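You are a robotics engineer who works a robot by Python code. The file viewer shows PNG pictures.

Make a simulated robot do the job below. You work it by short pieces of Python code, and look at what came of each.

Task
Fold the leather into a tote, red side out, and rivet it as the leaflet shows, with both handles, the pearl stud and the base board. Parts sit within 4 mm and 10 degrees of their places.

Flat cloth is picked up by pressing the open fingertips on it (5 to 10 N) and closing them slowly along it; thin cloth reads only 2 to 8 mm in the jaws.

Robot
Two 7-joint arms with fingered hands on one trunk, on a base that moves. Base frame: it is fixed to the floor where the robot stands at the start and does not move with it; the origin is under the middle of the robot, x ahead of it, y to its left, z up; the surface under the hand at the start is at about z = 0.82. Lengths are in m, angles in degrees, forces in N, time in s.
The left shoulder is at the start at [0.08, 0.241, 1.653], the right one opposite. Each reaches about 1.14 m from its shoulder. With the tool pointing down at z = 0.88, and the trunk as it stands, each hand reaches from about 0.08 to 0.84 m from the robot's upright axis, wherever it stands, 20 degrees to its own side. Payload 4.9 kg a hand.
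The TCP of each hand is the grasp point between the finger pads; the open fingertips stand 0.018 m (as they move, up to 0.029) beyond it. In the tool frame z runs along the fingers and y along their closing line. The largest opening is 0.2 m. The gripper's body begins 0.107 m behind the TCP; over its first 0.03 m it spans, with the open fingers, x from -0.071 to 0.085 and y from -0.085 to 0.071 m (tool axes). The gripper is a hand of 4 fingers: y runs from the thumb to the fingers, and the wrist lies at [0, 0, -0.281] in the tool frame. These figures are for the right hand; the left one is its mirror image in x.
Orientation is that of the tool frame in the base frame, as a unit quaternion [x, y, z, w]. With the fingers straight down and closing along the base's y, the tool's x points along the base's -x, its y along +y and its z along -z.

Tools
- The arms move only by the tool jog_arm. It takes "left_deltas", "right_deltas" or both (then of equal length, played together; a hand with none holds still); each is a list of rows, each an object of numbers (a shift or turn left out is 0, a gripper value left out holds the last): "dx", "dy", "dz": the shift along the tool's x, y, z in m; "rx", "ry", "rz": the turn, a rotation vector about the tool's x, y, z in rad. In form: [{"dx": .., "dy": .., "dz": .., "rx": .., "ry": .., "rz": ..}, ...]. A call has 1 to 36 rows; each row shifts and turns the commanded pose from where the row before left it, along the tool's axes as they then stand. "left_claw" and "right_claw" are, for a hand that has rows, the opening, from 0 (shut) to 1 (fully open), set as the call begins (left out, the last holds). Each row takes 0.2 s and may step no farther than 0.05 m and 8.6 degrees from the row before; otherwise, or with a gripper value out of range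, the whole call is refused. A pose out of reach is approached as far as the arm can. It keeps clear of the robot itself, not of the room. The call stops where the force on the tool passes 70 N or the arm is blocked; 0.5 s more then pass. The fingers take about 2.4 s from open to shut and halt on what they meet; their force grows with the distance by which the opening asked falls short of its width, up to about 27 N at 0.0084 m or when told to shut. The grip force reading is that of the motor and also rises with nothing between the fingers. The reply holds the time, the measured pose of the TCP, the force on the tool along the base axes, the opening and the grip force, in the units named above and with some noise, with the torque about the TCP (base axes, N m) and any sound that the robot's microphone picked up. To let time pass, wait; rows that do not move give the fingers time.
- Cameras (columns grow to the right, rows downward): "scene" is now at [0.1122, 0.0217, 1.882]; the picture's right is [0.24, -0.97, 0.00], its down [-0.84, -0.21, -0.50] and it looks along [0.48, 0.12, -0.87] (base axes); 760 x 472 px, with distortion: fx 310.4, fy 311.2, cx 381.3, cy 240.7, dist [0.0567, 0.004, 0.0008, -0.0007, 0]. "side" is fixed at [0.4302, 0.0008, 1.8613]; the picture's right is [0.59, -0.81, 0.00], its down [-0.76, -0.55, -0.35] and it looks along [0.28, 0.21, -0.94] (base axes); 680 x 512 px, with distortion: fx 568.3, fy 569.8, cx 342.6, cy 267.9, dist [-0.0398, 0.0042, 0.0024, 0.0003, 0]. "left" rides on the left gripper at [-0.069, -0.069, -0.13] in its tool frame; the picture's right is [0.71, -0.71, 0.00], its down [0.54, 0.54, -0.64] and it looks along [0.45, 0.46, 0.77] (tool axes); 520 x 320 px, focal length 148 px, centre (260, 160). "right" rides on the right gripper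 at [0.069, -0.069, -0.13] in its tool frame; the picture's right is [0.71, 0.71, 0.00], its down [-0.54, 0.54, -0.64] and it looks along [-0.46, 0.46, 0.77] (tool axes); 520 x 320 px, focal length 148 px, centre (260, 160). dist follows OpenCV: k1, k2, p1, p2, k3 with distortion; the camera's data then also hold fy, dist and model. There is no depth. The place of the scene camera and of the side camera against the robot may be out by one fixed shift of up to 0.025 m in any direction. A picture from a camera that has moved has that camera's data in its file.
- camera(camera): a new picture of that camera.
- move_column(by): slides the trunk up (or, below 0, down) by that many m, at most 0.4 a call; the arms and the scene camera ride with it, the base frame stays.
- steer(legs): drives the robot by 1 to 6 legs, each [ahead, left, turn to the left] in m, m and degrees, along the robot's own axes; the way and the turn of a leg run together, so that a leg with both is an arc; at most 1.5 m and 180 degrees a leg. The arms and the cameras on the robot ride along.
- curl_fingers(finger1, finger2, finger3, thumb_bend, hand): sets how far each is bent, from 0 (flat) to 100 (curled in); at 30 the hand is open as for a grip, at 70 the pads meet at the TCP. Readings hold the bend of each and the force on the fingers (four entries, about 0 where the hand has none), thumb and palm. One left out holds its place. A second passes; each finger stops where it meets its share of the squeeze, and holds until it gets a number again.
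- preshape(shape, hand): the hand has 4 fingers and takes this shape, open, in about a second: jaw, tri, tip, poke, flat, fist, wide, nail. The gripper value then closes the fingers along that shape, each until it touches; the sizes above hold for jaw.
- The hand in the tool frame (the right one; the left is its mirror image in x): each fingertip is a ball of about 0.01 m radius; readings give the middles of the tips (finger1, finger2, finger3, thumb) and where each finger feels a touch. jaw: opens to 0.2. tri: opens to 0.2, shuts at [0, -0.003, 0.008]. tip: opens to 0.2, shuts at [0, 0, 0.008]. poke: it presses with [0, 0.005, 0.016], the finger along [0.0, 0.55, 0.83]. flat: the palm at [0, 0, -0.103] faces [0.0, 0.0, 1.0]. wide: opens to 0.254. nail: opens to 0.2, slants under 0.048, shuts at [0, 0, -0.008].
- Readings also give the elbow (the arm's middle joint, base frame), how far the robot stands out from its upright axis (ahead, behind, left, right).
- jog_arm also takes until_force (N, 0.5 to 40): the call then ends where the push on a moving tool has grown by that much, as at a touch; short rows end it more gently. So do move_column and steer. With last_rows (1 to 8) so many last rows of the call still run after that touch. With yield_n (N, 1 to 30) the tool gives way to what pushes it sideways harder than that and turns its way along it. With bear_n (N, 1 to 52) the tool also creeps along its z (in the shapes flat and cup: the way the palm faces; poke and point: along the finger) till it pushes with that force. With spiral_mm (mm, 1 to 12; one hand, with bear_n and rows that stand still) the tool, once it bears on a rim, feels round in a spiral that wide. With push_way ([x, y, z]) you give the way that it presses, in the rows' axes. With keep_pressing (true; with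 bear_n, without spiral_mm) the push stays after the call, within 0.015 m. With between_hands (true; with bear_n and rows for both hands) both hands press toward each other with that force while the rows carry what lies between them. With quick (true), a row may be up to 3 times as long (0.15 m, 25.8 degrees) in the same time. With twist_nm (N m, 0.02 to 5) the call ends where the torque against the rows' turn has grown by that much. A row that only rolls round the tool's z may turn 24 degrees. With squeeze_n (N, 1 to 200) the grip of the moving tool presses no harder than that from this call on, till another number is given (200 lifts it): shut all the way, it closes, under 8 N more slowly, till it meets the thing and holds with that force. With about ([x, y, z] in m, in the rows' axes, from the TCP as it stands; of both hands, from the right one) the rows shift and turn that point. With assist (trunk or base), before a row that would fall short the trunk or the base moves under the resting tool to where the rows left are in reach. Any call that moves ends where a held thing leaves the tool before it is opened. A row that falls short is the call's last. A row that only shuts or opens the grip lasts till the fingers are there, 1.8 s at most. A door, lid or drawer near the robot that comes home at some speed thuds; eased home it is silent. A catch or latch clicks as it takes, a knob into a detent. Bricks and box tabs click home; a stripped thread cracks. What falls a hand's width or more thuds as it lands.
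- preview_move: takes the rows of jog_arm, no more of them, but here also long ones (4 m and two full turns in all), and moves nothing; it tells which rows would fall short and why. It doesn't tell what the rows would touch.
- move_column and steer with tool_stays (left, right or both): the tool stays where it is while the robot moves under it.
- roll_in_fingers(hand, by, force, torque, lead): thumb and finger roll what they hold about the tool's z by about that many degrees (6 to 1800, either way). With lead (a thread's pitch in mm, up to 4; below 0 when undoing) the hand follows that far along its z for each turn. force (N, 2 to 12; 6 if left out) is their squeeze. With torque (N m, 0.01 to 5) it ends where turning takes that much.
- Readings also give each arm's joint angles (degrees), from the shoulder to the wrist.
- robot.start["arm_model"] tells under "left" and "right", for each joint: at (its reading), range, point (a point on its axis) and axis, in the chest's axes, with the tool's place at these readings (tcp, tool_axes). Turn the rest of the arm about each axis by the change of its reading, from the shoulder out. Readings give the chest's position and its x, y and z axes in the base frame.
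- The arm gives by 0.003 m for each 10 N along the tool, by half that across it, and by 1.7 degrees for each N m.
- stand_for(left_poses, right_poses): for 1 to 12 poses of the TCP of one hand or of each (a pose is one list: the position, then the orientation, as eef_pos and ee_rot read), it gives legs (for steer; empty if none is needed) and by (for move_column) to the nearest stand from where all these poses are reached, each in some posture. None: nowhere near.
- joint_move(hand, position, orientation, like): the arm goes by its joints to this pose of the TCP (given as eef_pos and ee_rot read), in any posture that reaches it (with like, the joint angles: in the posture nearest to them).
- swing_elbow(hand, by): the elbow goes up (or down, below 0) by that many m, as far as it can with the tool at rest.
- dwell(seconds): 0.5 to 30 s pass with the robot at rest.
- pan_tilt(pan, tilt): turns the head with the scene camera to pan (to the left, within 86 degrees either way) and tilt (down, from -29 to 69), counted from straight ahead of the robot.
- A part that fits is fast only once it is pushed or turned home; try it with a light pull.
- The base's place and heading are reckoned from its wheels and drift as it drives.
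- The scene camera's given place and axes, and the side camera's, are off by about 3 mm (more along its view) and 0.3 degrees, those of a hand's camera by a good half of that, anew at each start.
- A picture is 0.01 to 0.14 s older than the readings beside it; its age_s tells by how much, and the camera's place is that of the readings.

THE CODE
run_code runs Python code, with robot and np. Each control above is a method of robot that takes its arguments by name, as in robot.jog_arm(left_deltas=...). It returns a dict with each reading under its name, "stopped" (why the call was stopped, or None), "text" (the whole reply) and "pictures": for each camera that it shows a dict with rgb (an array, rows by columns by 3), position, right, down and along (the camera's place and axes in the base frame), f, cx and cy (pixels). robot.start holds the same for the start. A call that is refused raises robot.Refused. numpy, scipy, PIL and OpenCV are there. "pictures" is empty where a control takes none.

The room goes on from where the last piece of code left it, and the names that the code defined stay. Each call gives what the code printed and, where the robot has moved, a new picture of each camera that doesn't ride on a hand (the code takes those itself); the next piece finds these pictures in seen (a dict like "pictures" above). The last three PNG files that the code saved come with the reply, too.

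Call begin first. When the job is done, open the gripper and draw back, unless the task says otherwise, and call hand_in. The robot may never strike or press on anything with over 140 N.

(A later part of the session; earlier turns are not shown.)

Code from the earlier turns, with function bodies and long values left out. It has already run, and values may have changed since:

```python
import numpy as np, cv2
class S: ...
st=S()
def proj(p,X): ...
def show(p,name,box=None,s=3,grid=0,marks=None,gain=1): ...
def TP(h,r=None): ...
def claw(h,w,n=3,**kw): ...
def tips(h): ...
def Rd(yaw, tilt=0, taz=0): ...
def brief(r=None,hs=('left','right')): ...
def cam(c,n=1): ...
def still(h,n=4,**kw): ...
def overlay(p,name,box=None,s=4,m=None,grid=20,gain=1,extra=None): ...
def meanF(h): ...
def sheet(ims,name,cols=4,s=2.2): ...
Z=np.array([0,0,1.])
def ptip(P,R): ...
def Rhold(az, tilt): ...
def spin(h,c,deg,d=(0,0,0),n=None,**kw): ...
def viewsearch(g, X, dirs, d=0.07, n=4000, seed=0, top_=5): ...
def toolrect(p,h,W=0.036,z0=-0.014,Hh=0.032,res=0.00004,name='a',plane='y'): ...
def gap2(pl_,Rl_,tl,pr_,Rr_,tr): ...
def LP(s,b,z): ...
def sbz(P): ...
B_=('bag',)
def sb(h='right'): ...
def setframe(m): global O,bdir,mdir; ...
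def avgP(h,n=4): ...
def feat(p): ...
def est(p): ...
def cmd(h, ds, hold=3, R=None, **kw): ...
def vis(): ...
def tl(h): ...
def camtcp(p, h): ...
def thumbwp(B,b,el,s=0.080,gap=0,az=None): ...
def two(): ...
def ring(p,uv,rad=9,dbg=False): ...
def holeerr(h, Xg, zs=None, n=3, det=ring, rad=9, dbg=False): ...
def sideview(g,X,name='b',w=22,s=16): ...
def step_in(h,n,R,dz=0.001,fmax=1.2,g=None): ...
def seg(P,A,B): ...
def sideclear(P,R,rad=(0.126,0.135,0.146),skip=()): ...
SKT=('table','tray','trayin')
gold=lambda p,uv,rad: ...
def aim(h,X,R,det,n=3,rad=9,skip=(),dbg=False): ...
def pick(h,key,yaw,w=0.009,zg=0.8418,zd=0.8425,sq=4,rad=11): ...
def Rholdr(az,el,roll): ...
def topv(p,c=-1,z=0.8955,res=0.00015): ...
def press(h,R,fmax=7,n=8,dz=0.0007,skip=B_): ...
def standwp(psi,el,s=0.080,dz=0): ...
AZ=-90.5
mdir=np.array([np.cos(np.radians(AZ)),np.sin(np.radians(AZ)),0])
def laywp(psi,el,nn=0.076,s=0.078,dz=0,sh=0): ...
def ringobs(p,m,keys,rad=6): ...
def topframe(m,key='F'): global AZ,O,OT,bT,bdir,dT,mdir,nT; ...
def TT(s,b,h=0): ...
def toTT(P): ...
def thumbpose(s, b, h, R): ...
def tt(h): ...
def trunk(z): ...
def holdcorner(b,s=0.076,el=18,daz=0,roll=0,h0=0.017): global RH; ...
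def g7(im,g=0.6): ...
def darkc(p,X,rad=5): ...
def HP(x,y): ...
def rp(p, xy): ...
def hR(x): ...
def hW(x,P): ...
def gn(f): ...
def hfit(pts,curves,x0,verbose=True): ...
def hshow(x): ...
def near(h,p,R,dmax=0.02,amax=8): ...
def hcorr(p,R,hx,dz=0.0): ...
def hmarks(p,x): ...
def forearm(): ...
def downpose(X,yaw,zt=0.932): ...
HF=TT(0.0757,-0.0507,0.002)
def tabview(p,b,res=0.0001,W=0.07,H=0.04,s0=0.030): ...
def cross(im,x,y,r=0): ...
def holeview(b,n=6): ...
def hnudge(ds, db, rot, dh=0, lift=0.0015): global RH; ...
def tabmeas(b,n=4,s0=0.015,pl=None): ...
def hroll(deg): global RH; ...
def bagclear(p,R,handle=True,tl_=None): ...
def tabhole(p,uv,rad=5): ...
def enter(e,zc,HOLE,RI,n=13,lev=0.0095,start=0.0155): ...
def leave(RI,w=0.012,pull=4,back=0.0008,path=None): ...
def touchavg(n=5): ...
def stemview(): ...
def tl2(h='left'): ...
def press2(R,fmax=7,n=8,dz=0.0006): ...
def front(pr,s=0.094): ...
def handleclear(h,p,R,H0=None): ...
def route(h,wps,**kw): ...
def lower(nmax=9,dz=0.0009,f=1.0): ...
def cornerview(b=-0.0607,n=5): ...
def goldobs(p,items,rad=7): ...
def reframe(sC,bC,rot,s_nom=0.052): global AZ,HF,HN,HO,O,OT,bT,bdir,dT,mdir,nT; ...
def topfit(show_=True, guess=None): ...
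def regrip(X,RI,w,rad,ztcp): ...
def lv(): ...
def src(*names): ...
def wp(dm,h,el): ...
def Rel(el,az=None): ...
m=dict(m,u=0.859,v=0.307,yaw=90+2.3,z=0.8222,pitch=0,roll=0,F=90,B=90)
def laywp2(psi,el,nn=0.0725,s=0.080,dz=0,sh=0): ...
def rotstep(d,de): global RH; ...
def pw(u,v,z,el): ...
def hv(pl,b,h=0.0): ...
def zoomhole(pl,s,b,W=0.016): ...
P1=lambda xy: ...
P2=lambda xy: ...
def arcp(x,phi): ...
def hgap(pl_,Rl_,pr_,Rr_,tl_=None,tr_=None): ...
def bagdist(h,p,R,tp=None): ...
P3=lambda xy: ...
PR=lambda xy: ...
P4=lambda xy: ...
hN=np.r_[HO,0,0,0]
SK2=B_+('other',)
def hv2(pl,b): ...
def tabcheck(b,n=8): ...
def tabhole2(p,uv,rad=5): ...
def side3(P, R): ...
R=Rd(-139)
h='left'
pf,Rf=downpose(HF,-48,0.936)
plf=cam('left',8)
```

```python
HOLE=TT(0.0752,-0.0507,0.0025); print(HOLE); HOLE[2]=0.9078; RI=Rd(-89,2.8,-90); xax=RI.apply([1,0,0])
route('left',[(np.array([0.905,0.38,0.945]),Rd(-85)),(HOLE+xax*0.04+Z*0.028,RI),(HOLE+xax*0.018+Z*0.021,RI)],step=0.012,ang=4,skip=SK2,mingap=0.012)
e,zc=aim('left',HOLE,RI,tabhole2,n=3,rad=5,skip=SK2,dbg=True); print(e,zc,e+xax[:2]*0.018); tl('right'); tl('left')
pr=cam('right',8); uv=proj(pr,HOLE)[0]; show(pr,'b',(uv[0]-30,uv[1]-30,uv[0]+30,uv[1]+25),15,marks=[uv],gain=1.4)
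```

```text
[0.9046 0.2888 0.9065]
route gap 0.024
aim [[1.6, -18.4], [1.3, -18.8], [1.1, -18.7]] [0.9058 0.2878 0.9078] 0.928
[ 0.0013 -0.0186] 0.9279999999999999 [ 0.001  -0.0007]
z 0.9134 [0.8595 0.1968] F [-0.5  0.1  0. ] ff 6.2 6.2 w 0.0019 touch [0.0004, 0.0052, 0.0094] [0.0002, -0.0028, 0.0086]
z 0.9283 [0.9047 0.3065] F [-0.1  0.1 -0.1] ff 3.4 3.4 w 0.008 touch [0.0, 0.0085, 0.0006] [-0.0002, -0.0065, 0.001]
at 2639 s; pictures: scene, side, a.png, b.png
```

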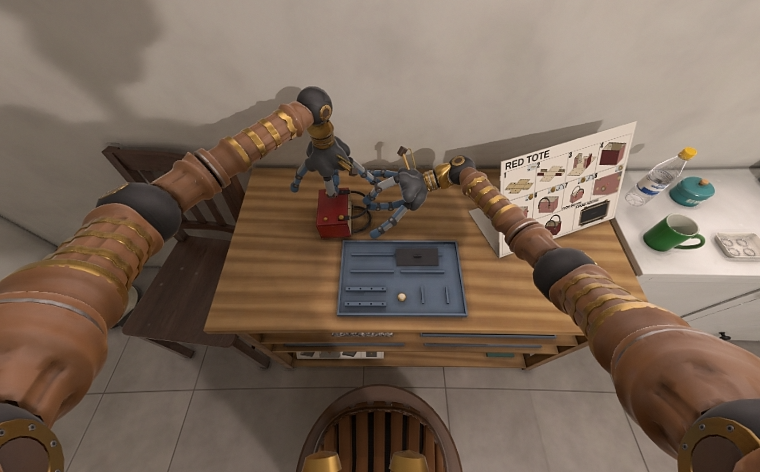

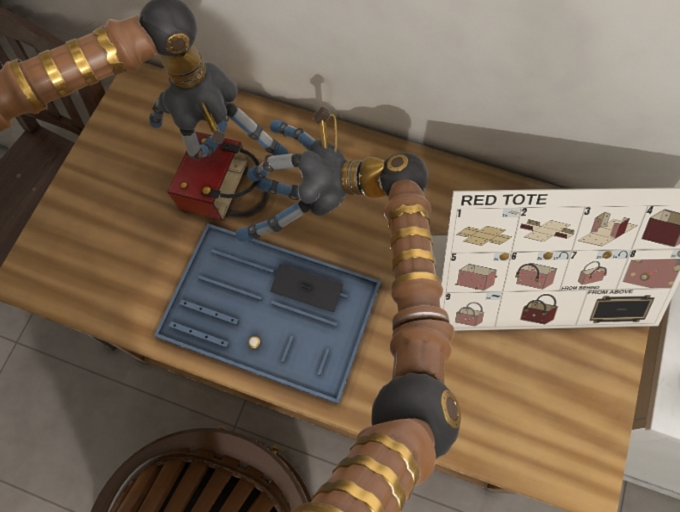

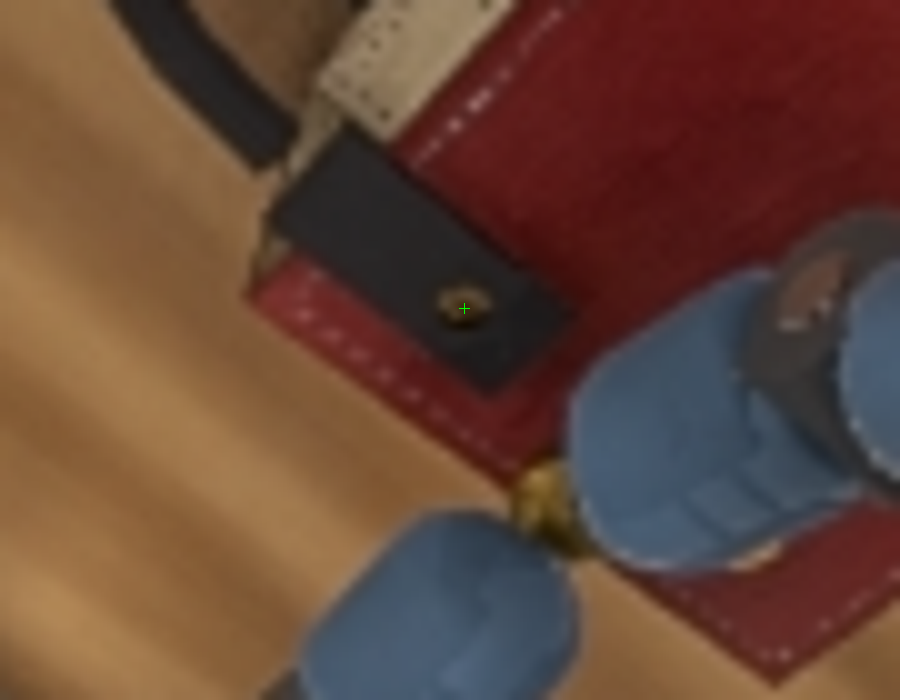

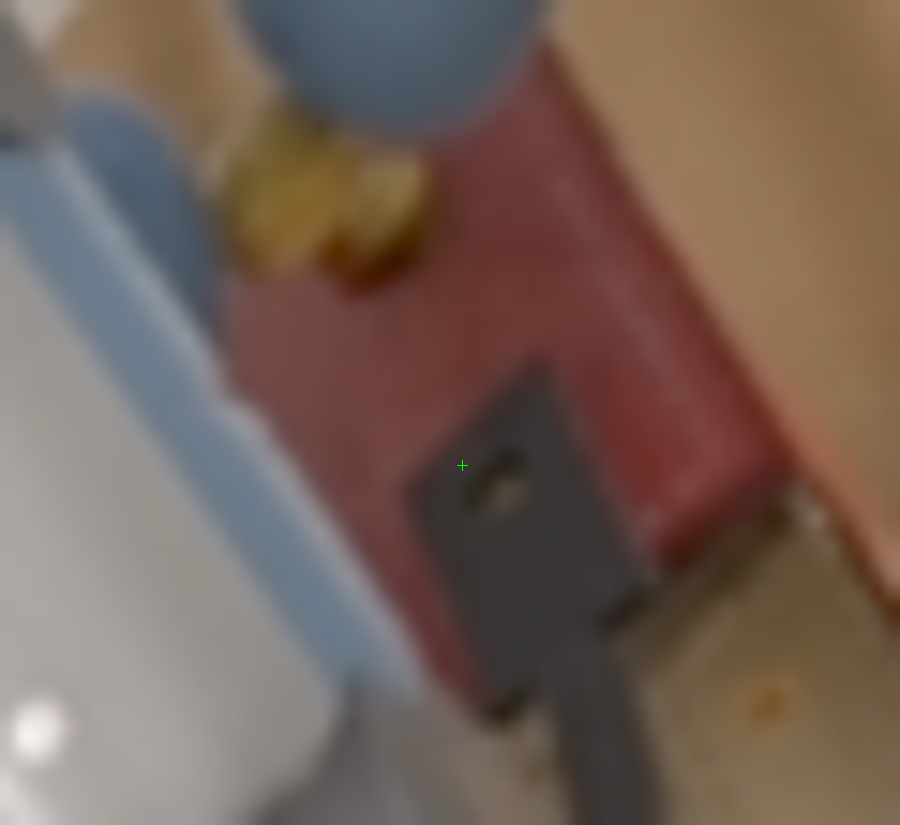

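```python
e2=np.array(e)-RI.apply([0,0,0.0115])[:2]+bT[:2]*0.0003
cmd('left',[np.r_[e2/3,0]]*3+[(0,0,0.9250-zc)],R=RI,skip=SK2); tl('left'); v1=stemview()
step_in('left',16,RI)
sheet([v1,stemview()],'b',cols=2,s=1); tl('left')
```

```text
z 0.9256 [0.9048 0.2891] F [-0.1  0.2 -0.2] ff 3.5 3.4 w 0.008 touch [0.0003, 0.008, 0.0016] [-0.0004, -0.0064, 0.0008]
ex in tool [-0.16 -0.99 -0.  ]
z 0.9239 [0.9044 0.2888] F [ 0.4 -0.2 -0.1] ff 3.4 3.4 side 0.1 0.0 w 0.008 | other [0.0, 6.4, 0.1, 0.1, 6.4] [-0.1  0.1 -0.1]
z 0.9233 [0.904  0.2882] F [-0.2  0.  -0.1] ff 3.4 3.4 side 0.0 0.0 w 0.008 | other [0.0, 6.4, 0.0, 0.0, 6.3] [-0.2  0.1  0.1]
z 0.9214 [0.9038 0.2891] F [-0.1  0.   0. ] ff 3.5 3.5 side 0.0 0.1 w 0.008 | other [0.1, 6.4, 0.0, 0.0, 6.3] [-0.1  0.2 -0.2]
z 0.9204 [0.9042 0.2888] F [ 0.2  0.1 -0.2] ff 3.5 3.4 side 0.1 0.0 w 0.008 | other [0.0, 5.8, 0.0, 0.1, 5.9] [ 0.1 -0.1 -0.1]
z 0.9193 [0.9049 0.2885] F [-0.1 -0.3 -0.1] ff 3.5 3.4 side 0.0 0.1 w 0.008 | other [0.0, 5.9, 0.1, 0.0, 5.9] [ 0.  -0.   0.1]
z 0.9187 [0.9034 0.2885] F [ 0.3 -0.1 -0.4] ff 3.4 3.5 side 0.0 0.1 w 0.008 | other [0.1, 5.9, 0.1, 0.0, 5.9] [-0.1 -0.   0. ]
z 0.9184 [0.9038 0.2871] F [ 0.2 -0.1  0. ] ff 3.4 3.3 side 0.1 0.0 w 0.008 | other [0.0, 6.5, 0.0, 0.0, 6.6] [-0.2 -0.  -0.1]
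z 0.9168 [0.9032 0.2888] F [0.4 0.2 0.2] ff 3.7 3.4 side 0.0 0.0 w 0.0084 | other [0.0, 6.5, 0.0, 0.0, 6.5] [ 0.1 -0.1 -0.2]
z 0.9157 [0.9037 0.2883] F [ 0.8 -0.1  0.1] ff 3.8 3.3 side 0.0 0.1 w 0.0084 | other [0.1, 6.5, 0.1, 0.0, 6.5] [-0.2  0.2  0.3]
z 0.9145 [0.9025 0.2888] F [ 0.3 -0.2  0.2] ff 3.7 3.6 side 0.0 0.0 w 0.0084 | other [0.0, 6.5, 0.0, 0.1, 6.4] [-0.2 -0.1 -0.2]
z 0.9141 [0.9038 0.2893] F [0.9 0.1 0.7] ff 4.4 3.5 side 0.0 0.0 w 0.0084 | other [0.1, 6.3, 0.0, 0.0, 6.4] [-0.2  0.2  0.2]
z 0.9131 [0.9031 0.289 ] F [0.4 0.  0.4] ff 4.0 3.4 side 0.0 0.0 w 0.0085 | other [0.0, 6.4, 0.1, 0.0, 6.5] [-0.2  0.4 -0. ]
z 0.9115 [0.9046 0.2873] F [0.1 0.2 0.7] ff 4.1 3.8 side 0.0 0.0 w 0.0085 | other [0.0, 6.1, 0.0, 0.0, 6.1] [ 0.   0.2 -0. ]
z 0.9115 [0.9046 0.2873] F [0.3 0.2 0.8] ff 4.1 3.6 side 0.0 0.0 w 0.0085 | other [0.0, 6.1, 0.0, 0.1, 6.0] [0.2 0.2 0.1]
z 0.9097 [0.9039 0.2888] F [-0.   0.2  0.2] ff 3.7 3.5 side 0.1 0.1 w 0.0085 | other [0.0, 6.0, 0.1, 0.0, 6.1] [-0.2 -0.  -0.1]
z 0.9092 [0.9037 0.2882] F [ 0.2 -0.   1. ] ff 4.3 4.1 side 0.0 0.1 w 0.0085 | other [0.1, 6.1, 0.0, 0.0, 6.3] [-0.  -0.1  0.2]
ex in tool [-0.17 -0.99  0.  ]
z 0.9092 [0.9037 0.2882] F [ 0.2 -0.   1. ] ff 4.3 4.1 w 0.0085 touch [0.0006, 0.0081, 0.001] [0.0, -0.0065, 0.0001]
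at 2659 s; pictures: scene, side, b.png
```

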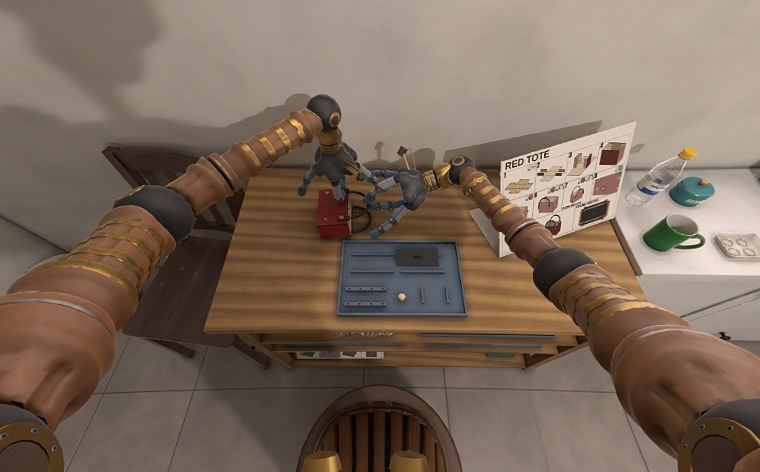

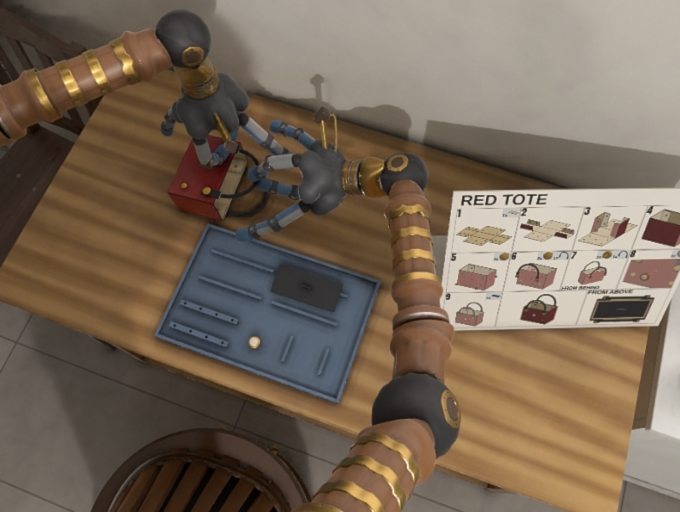

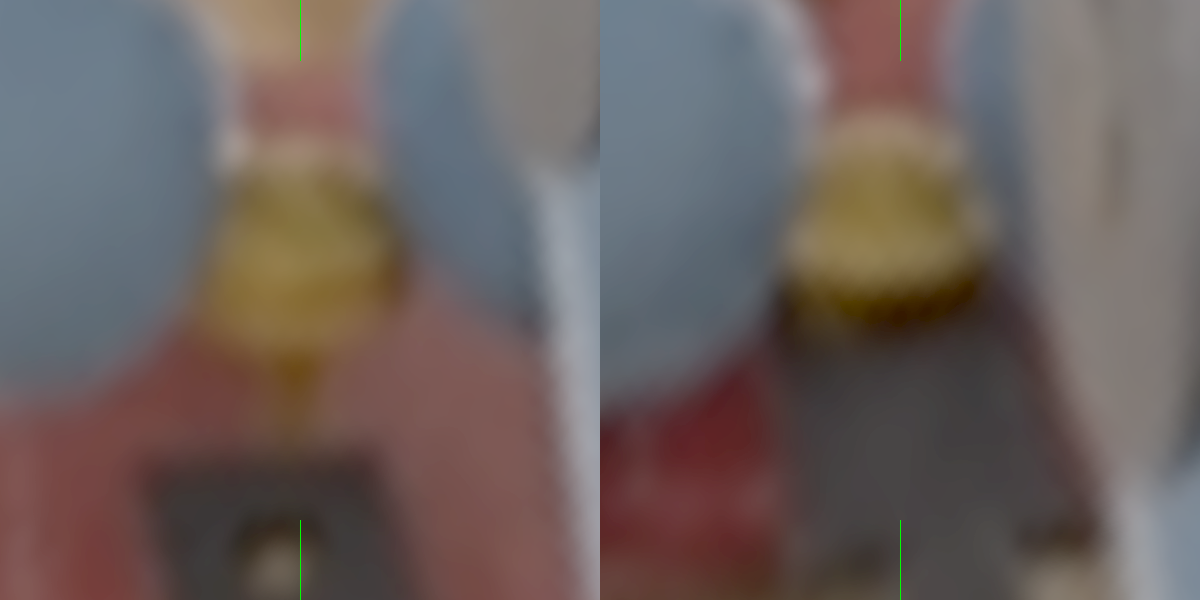

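```python
ok=press2(RI,fmax=5.5,n=8,dz=0.0006); print(ok); tl('left'); tl('right')
```

```text
z 0.9089 [0.9038 0.2881] F [0.  0.2 1.8] [0.0, 4.6, 0.0, 0.1, 4.5, 0.0] w 0.0082
z 0.9089 [0.9039 0.2882] F [ 0.2 -0.1  2.1] [0.1, 4.6, 0.0, 0.0, 4.6, 0.1] w 0.0082
z 0.9087 [0.9033 0.2881] F [1.2 0.2 2.5] [0.0, 5.2, 0.0, 0.1, 3.9, 0.1] w 0.0083
  >>heard: snap
z 0.9087 [0.9039 0.2882] F [0.8 0.2 5. ] [0.0, 6.4, 0.0, 0.0, 5.4, 0.1] w 0.009
True
z 0.9087 [0.9039 0.2882] F [0.8 0.2 5. ] ff 6.4 5.4 w 0.009 touch [0.0001, 0.0074, 0.0007] [-0.0003, -0.0065, 0.0007]
z 0.9134 [0.8592 0.1967] F [0.1 0.  0.2] ff 6.4 6.5 w 0.0024 touch [-0.0003, 0.0055, 0.0093] [0.0007, -0.0029, 0.0089]
at 2663 s; pictures: scene, side
```

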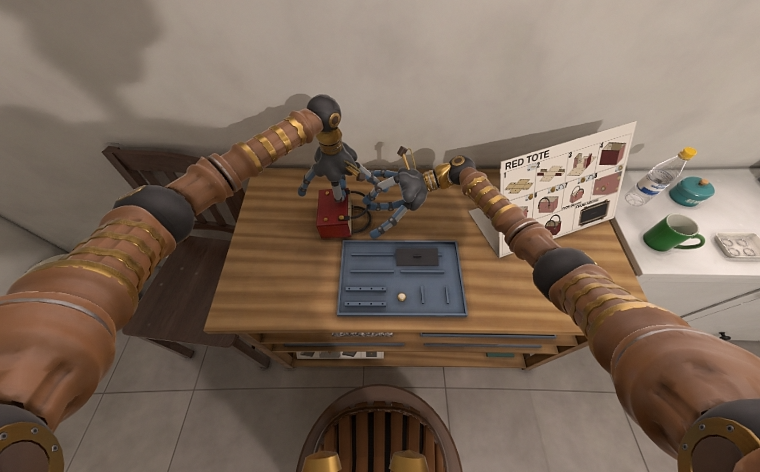

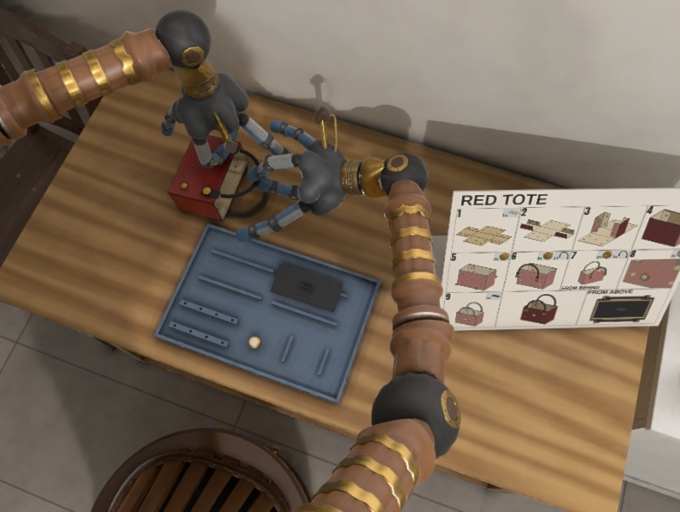

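```python
leave(RI,w=0.0135); tl('right')
pc_,Rc_=downpose(TT(0.05,0,0),-90,0.965)
route('left',[((0.88,0.41,0.975),Rd(-88))],step=0.02,skip=B_); pl=cam('left',6); show(pl,'a',(130,0,390,170),4)
route('left',[((0.76,0.50,0.99),Rd(-70,8,0)),((0.61,0.57,1.0),Rd(-60,15,0))],step=0.03,skip=B_); trunk(1.42); tl('right')
```

```text
z 0.9094 [0.9045 0.2876] F [-0.3  0.2  0.1] ff 3.8 3.6 w 0.0072 touch [0.0008, 0.0084, 0.0016] [0.0003, -0.0063, 0.0011]
z 0.9133 [0.8595 0.1969] F [-0.3 -0.1  0.1] ff 6.3 6.4 w 0.0024 touch [0.0006, 0.0046, 0.0089] [0.0002, -0.003, 0.0088]
route gap 0.033
route gap 0.072
z 0.9135 [0.8593 0.1975] F [ 0.   0.  -0.6] ff 6.4 6.3 w 0.0016 touch [0.0001, 0.005, 0.0089] [-0.0001, -0.0026, 0.0089]
at 2677 s; pictures: scene, side, a.png
```

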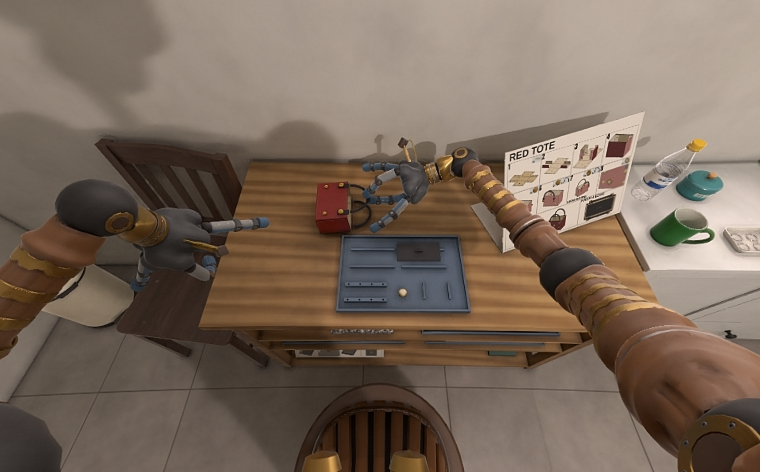

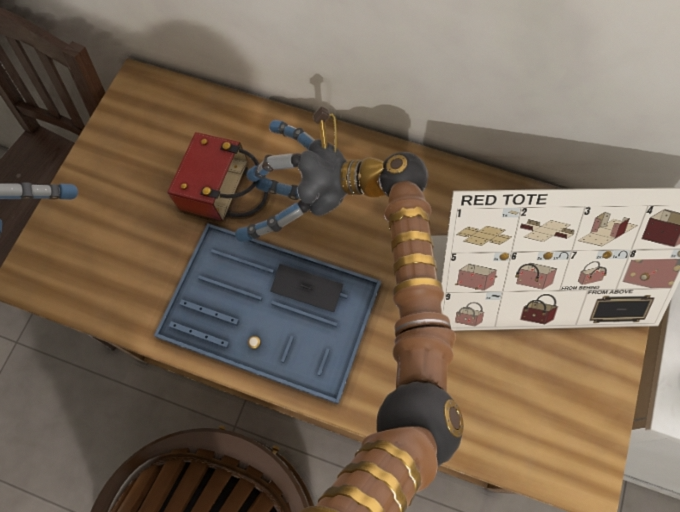

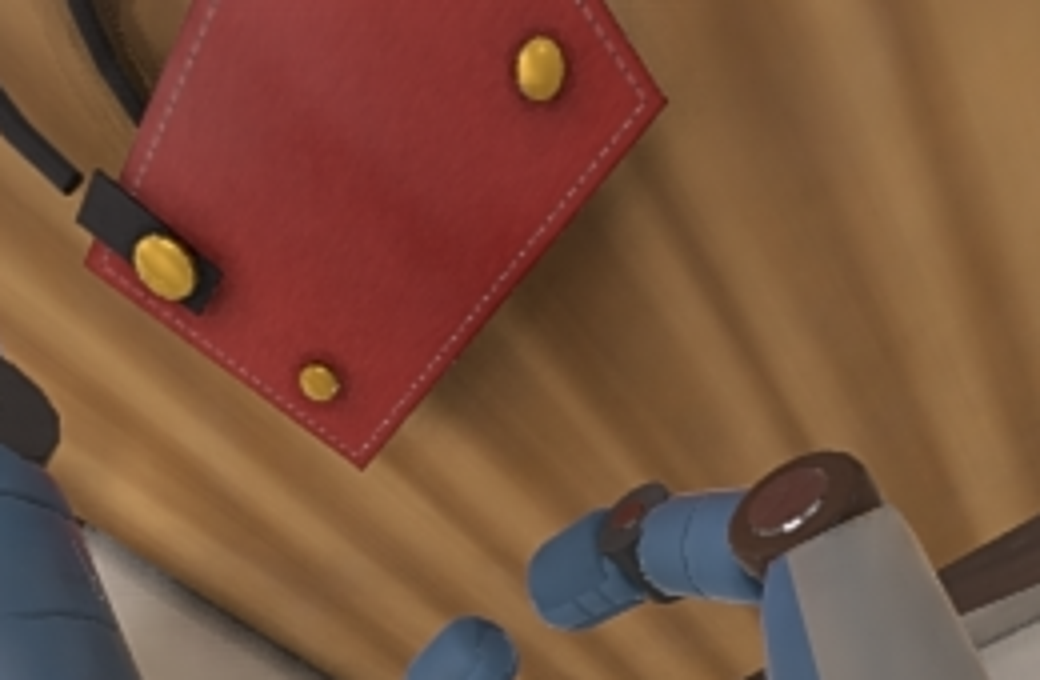

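```python
claw('right',0.03,n=6,squeeze_n=200,skip=B_); tl2('right'); pr0=cam('right',4)
RH=Rhold(AZ,26)
route('right',[(ptip(TT(0.14,0,0.0),RH),RH),(ptip(TT(0.11,0,-0.0013),RH),RH),(ptip(TT(0.079,0,-0.0013),RH),RH)],step=0.008,skip=B_); tl2('right'); print([toTT(t) for t in tips('right')])
pr=cam('right',4); b=(130,40,390,260); show(pr,'a',b,4,marks=hmarks(pr,hN)); show(pr0,'b',b,4,marks=hmarks(pr0,hN))
```

```text
z 0.9134 [0.8591 0.1967] F [-0.  -0.1 -0. ] [0.0, 0.1, 0.1, 0.0, 0.0, 0.0] w 0.0291
route gap 0.200
z 0.9041 [0.8543 0.2744] F [ 0.3  0.1 -0.1] [0.1, 0.0, 0.0, 0.1, 0.0, 0.0] w 0.0291
[array([ 0.1001, -0.1458,  0.0044]), array([ 0.0889,  0.0006, -0.0267]), array([0.0995, 0.1467, 0.0057]), array([0.069 , 0.0003, 0.0196])]
at 2682 s; pictures: scene, side, a.png, b.png
```

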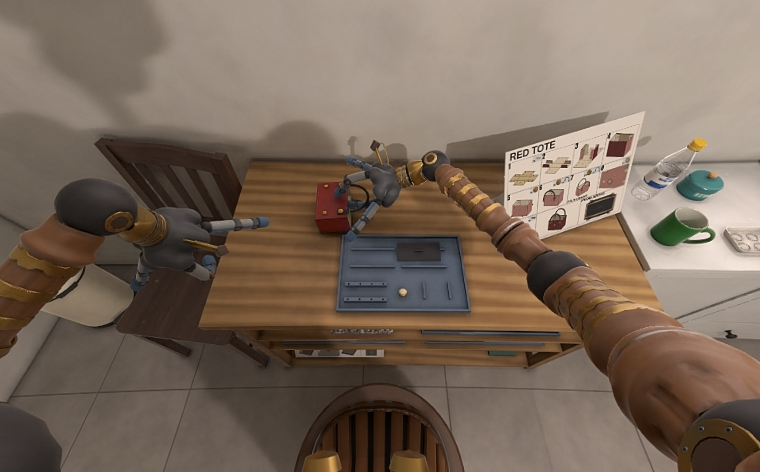

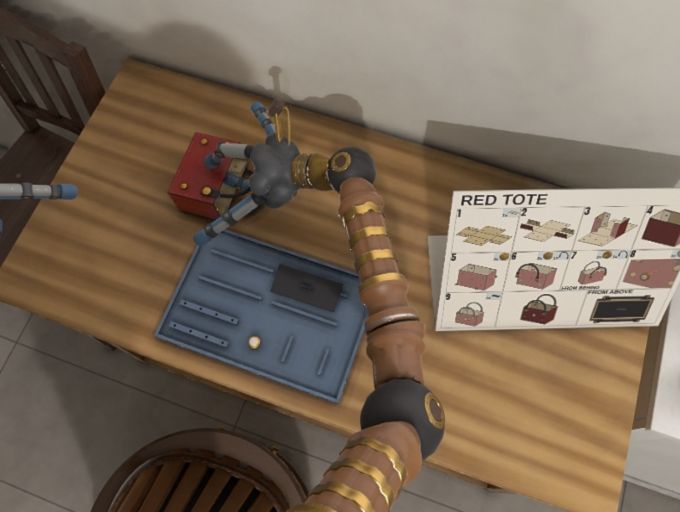

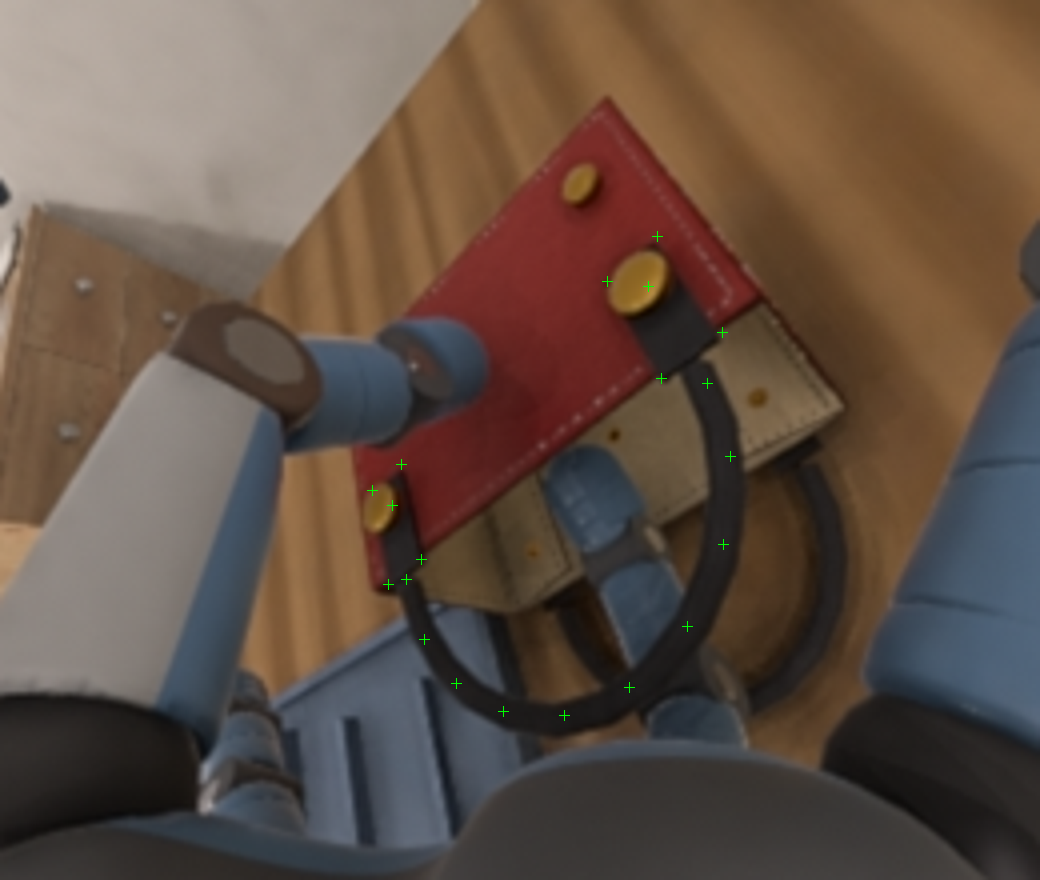

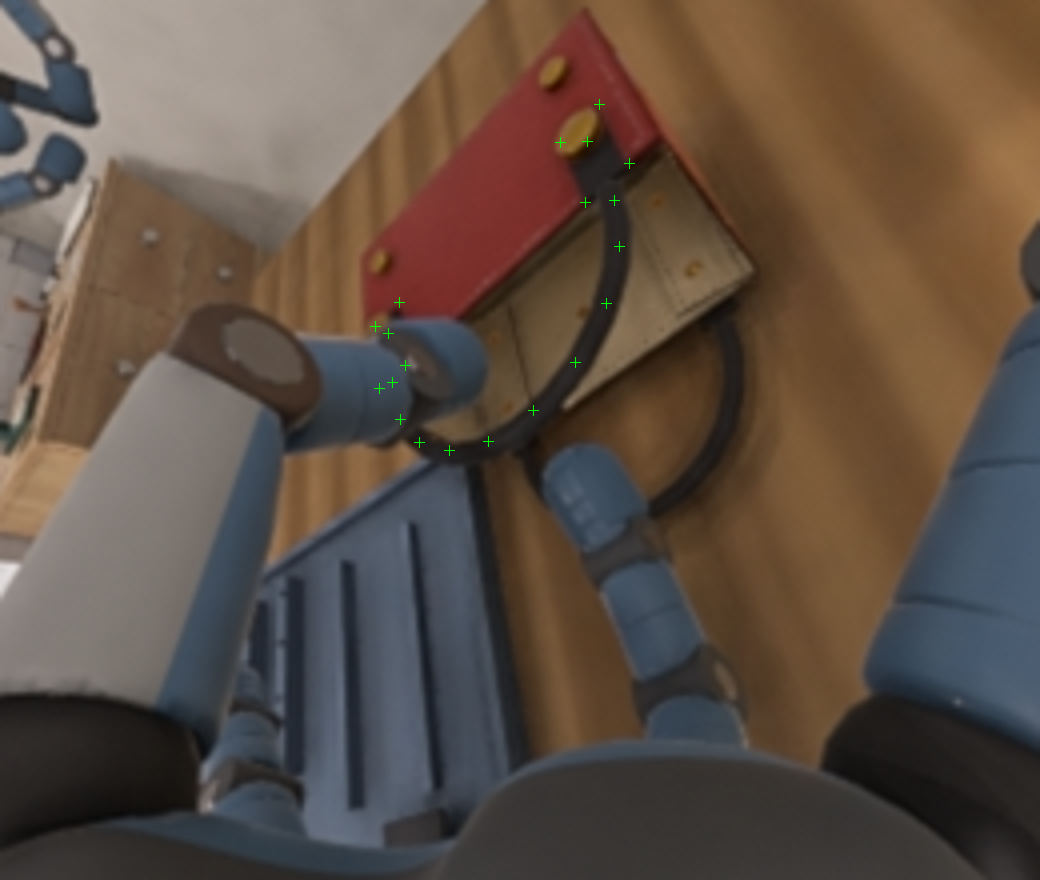

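```python
cmd('right',[nT*0.002-dT*0.002],R=RH,skip=B_)
claw('right',0,n=10,squeeze_n=6,skip=B_); tl('right'); P0=TP('right')[0]+RH.apply([0,0,0.008]); print(P0,toTT(P0))
assert min(st.r['right_finger forces'][1],st.r['right_finger forces'][4])>3.5
route('right',[wp(-0.004,0.093,34),wp(-0.012,0.102,43),wp(-0.02,0.110,53),wp(-0.028,0.116,64),wp(-0.032,0.120,78),wp(-0.032,0.134,89.95)],step=0.005,ang=3,skip=B_); still('right',4,skip=B_); tl('right'); brief(hs='right')
ims=[cam('right',2)['rgb'][40:260,130:390]]
assert meanF('right')[2]<-0.5
c=TP('right')[0]; spin('right',c,90,d=(0.001,0,0),n=24,skip=B_); c=TP('right')[0]; spin('right',c,90,d=(0.001,0,0),n=24,skip=B_); brief(hs='right'); tl('right')
pr=cam('right',3); ims.append(pr['rgb'][40:260,130:390]); sheet(ims,'a',cols=2,s=2.5)
```

```text
z 0.9065 [0.854  0.2765] F [-0.  0. -0.] ff 5.7 5.4 w 0.0002 touch [0.0005, 0.0033, 0.0056] [0.0003, -0.0026, 0.0104]
[0.8537 0.2837 0.903 ] [ 0.078   0.0004 -0.001 ]
route gap 0.132
z 0.9607 [0.8513 0.3168] F [ 0.5  0.1 -1.1] ff 5.6 5.2 w 0.0002 touch [0.0002, 0.0031, 0.0055] [-0.0001, -0.0019, 0.0098]
t=2692.7 stopped=None
 right p=[0.8513 0.3168 0.9607] z=[ 0.005 -0.005 -1.   ] y=[ 0.042 -0.999  0.005] F=[ 0.2  0.  -1.2] w=0.0002 gf=5.8 ff=[0.0, 5.6, 0.0, 0.0, 5.2, 0.1] J=[  2  72 -86  67  72 -86 153]
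t=2704.1 stopped=None
 right p=[0.8517 0.3167 0.9637] z=[-0.002  0.    -1.   ] y=[-0.044  0.999  0.   ] F=[-1.1 -0.9 -0.8] w=0.0002 gf=6.2 ff=[0.0, 5.7, 0.0, 0.0, 5.4, 0.0] J=[  2  78 -96  67  82 -80 -26]
z 0.9637 [0.8517 0.3167] F [ 0.  -0.1 -1.4] ff 5.7 5.4 w 0.0002 touch [-0.0003, 0.0028, 0.0056] [0.0002, -0.0011, 0.0094]
at 2705 s; pictures: scene, side, a.png
```

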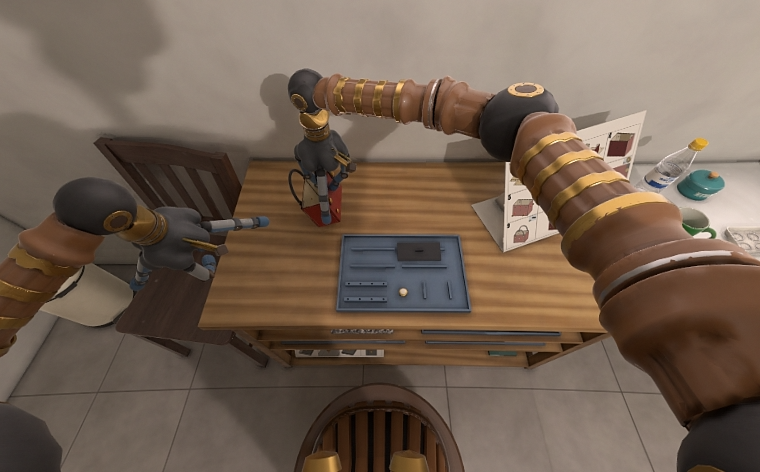

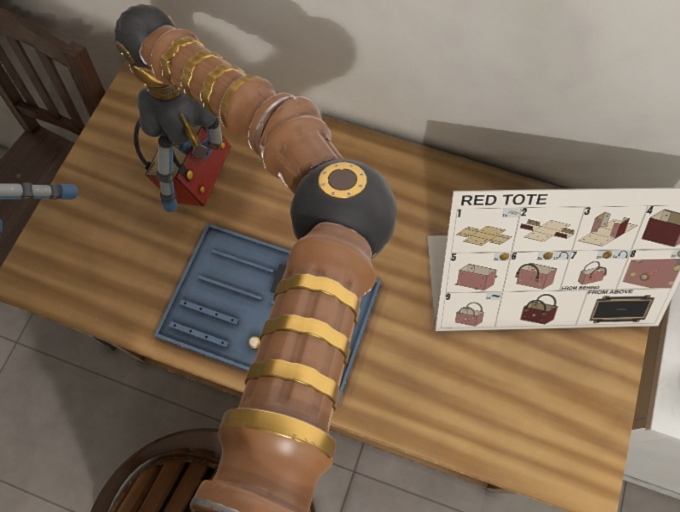

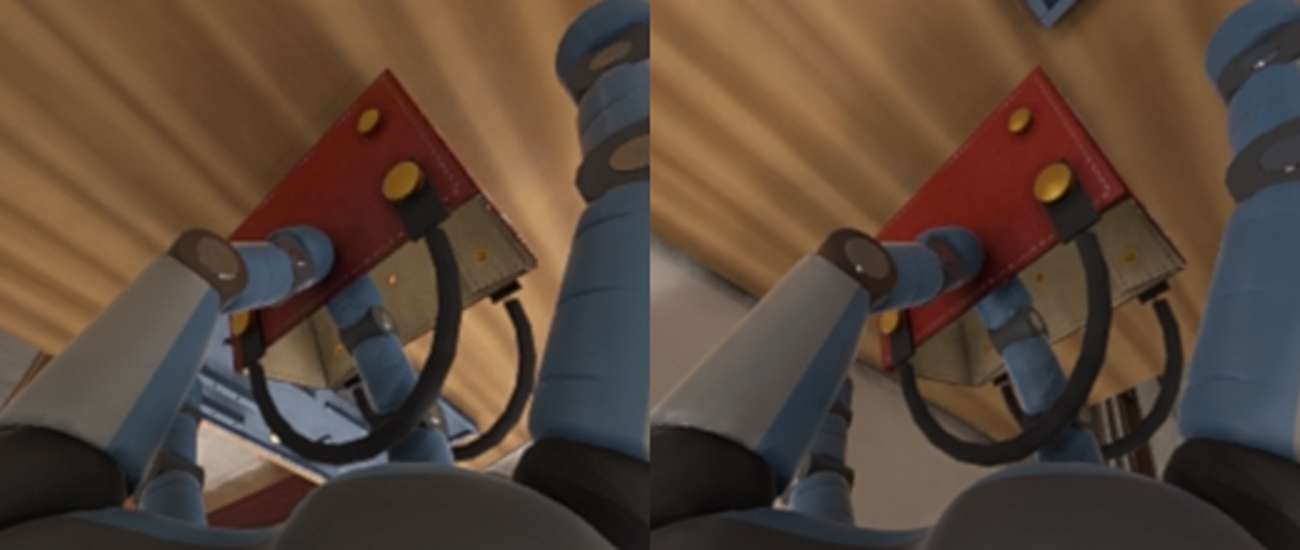

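```python
RH=Rel(90,AZ+180); route('right',[((0.855,0.317,0.945),RH),((0.856,0.317,0.934),RH)],step=0.006,skip=B_); still('right',5,skip=B_); tl('right')
for i in range(8):
    cmd('right',[(0,0,-0.0015)],R=RH,hold=5,skip=B_); tl('right')
    if meanF('right')[2]>-0.55: break
F=meanF('right')[2]
for i in range(14):
    z=TP('right')[0][2]; dz=(0.0005 if F>1.5 else 0.0012 if F>0.2 else 0.002)
    rotstep(mdir*0.0026-Z*dz,-0.65); F=meanF('right')[2]; print(TP('right')[0].round(4),meanF('right').round(1))
    if TP('right')[0][2]<0.9085 or F>3: break
print(TP('right')[1].apply([0,0,1])); pr=cam('right',3); show(pr,'a',b,4)
```

```text
route gap 0.132
z 0.9324 [0.8564 0.3172] F [ 0.2  0.1 -1. ] ff 5.8 5.5 w 0.0002 touch [0.0002, 0.003, 0.0062] [-0.0011, -0.001, 0.0105]
z 0.9313 [0.8555 0.3182] F [-0.3 -0.1 -0.8] ff 5.5 5.1 w 0.0002 touch [-0.0001, 0.002, 0.0059] [-0.0009, -0.0026, 0.0108]
z 0.9308 [0.8553 0.3175] F [-0.4 -0.6 -0.4] ff 5.8 5.6 w 0.0002 touch [0.0005, 0.0023, 0.0055] [-0.0002, -0.0025, 0.0102]
[0.8567 0.316  0.9275] [-0.2 -0.6  0.2]
[0.8566 0.3117 0.9251] [-0.5 -0.7  0.1]
[0.8575 0.3089 0.926 ] [-0.2 -0.6  0.6]
[0.8573 0.3063 0.9233] [ 0.1 -1.   0.9]
[0.8575 0.3036 0.922 ] [-0.1 -0.5  0. ]
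[0.8575 0.3    0.9193] [ 0.2 -0.4 -0. ]
[0.8566 0.297  0.9176] [ 0.3 -0.2  0. ]
[0.8563 0.2951 0.9162] [ 0.3 -0.4 -0.1]
[0.8574 0.2923 0.9115] [-0.2 -1.   0.3]
[0.8584 0.2914 0.9127] [-0.3 -0.5  0.2]
[0.858  0.2874 0.9094] [-0.4 -0.3 -0.3]
[0.8576 0.2855 0.9078] [0.4 0.5 1.8]
[-0.0079  0.1297 -0.9915]
at 2724 s; pictures: scene, side, a.png
```

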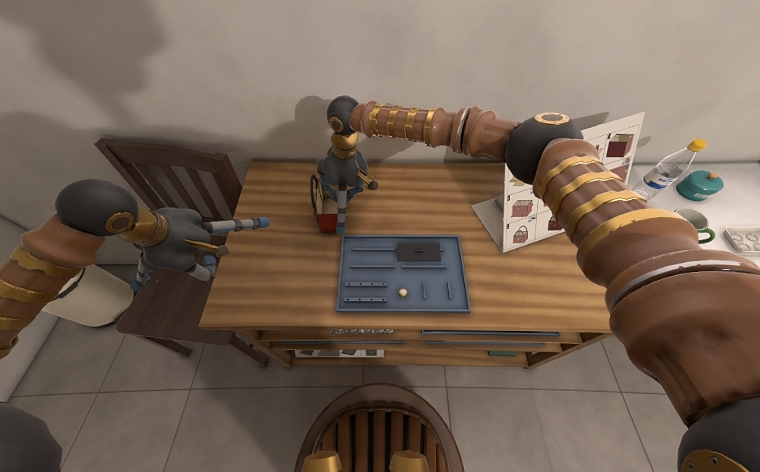

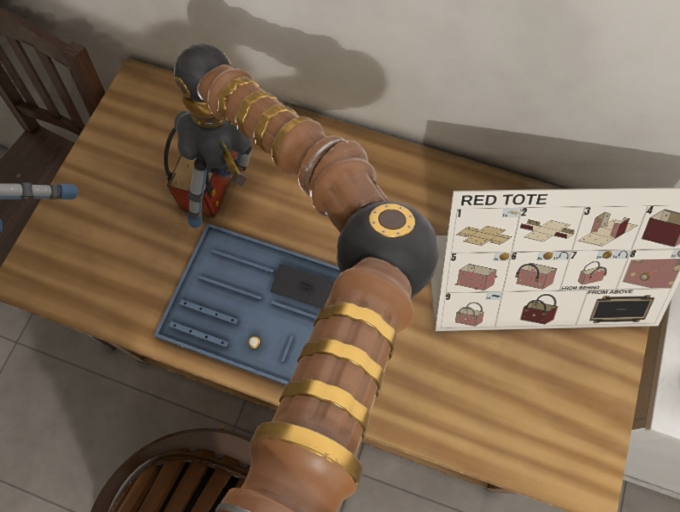

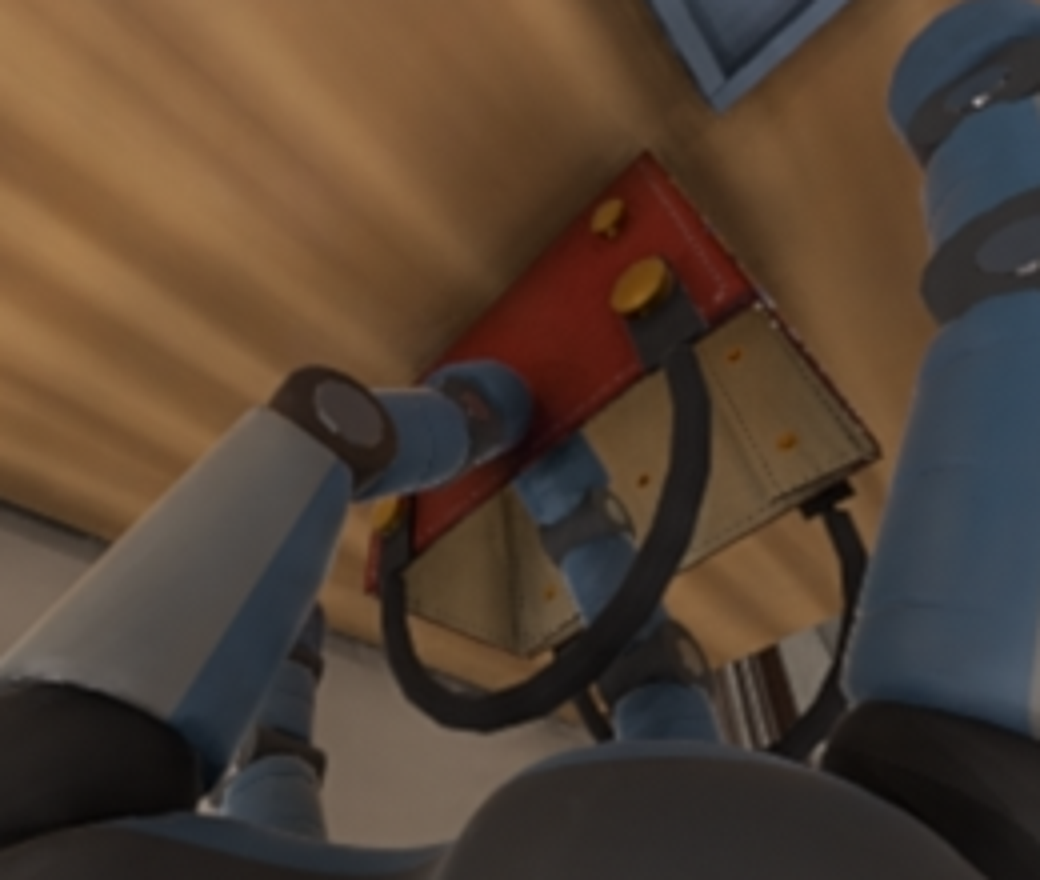

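```python
cmd('right',[(0,0,0.0008)],R=RH,skip=B_); claw('right',0.026,n=6,squeeze_n=200,skip=B_); tl2('right'); pr0=cam('right',8)
p,_=TP('right'); RS=Rel(90,AZ+180)
route('right',[(p+Z*0.04+mdir*0.001,RH),(p+Z*0.115+mdir*0.001,RS)],step=0.01,skip=B_); tl2('right')
c=TP('right')[0]; spin('right',c,-90,d=(0,0.03,0),n=12,skip=B_); pr1=cam('right',3)
c=TP('right')[0]; spin('right',c,-90,d=(0,0.025,0),n=12,skip=B_); brief(hs='right'); pr2=cam('right',3)
m=dict(m,u=0.856,v=0.3225,yaw=-90+2.4,z=0.8222,pitch=0,roll=0,F=90,B=90)
overlay(pr2,'b',(130,0,390,200),4,m=m); overlay(pr1,'c',(130,0,390,200),4,m=m); show(pr0,'a',(260,70,325,135),14)
```

```text
z 0.9098 [0.8586 0.2858] F [-0.3 -0.1 -0.3] [0.0, 0.0, 0.0, 0.0, 0.0, 0.0] w 0.0262
route gap 0.148
z 1.0238 [0.858  0.2817] F [-0.4  0.2 -0.3] [0.0, 0.0, 0.0, 0.0, 0.0, 0.0] w 0.0262
t=2736.5 stopped=None
 right p=[0.8594 0.3385 1.0232] z=[-0.004 -0.001 -1.   ] y=[ 0.042 -0.999  0.001] F=[-0.7  0.5  0.9] w=0.0262 gf=0.1 ff=[0.0, 0.0, 0.0, 0.0, 0.0, 0.1] J=[ -1  77 -85  65  76 -89 153]
at 2737 s; pictures: scene, side, b.png, c.png, a.png
```

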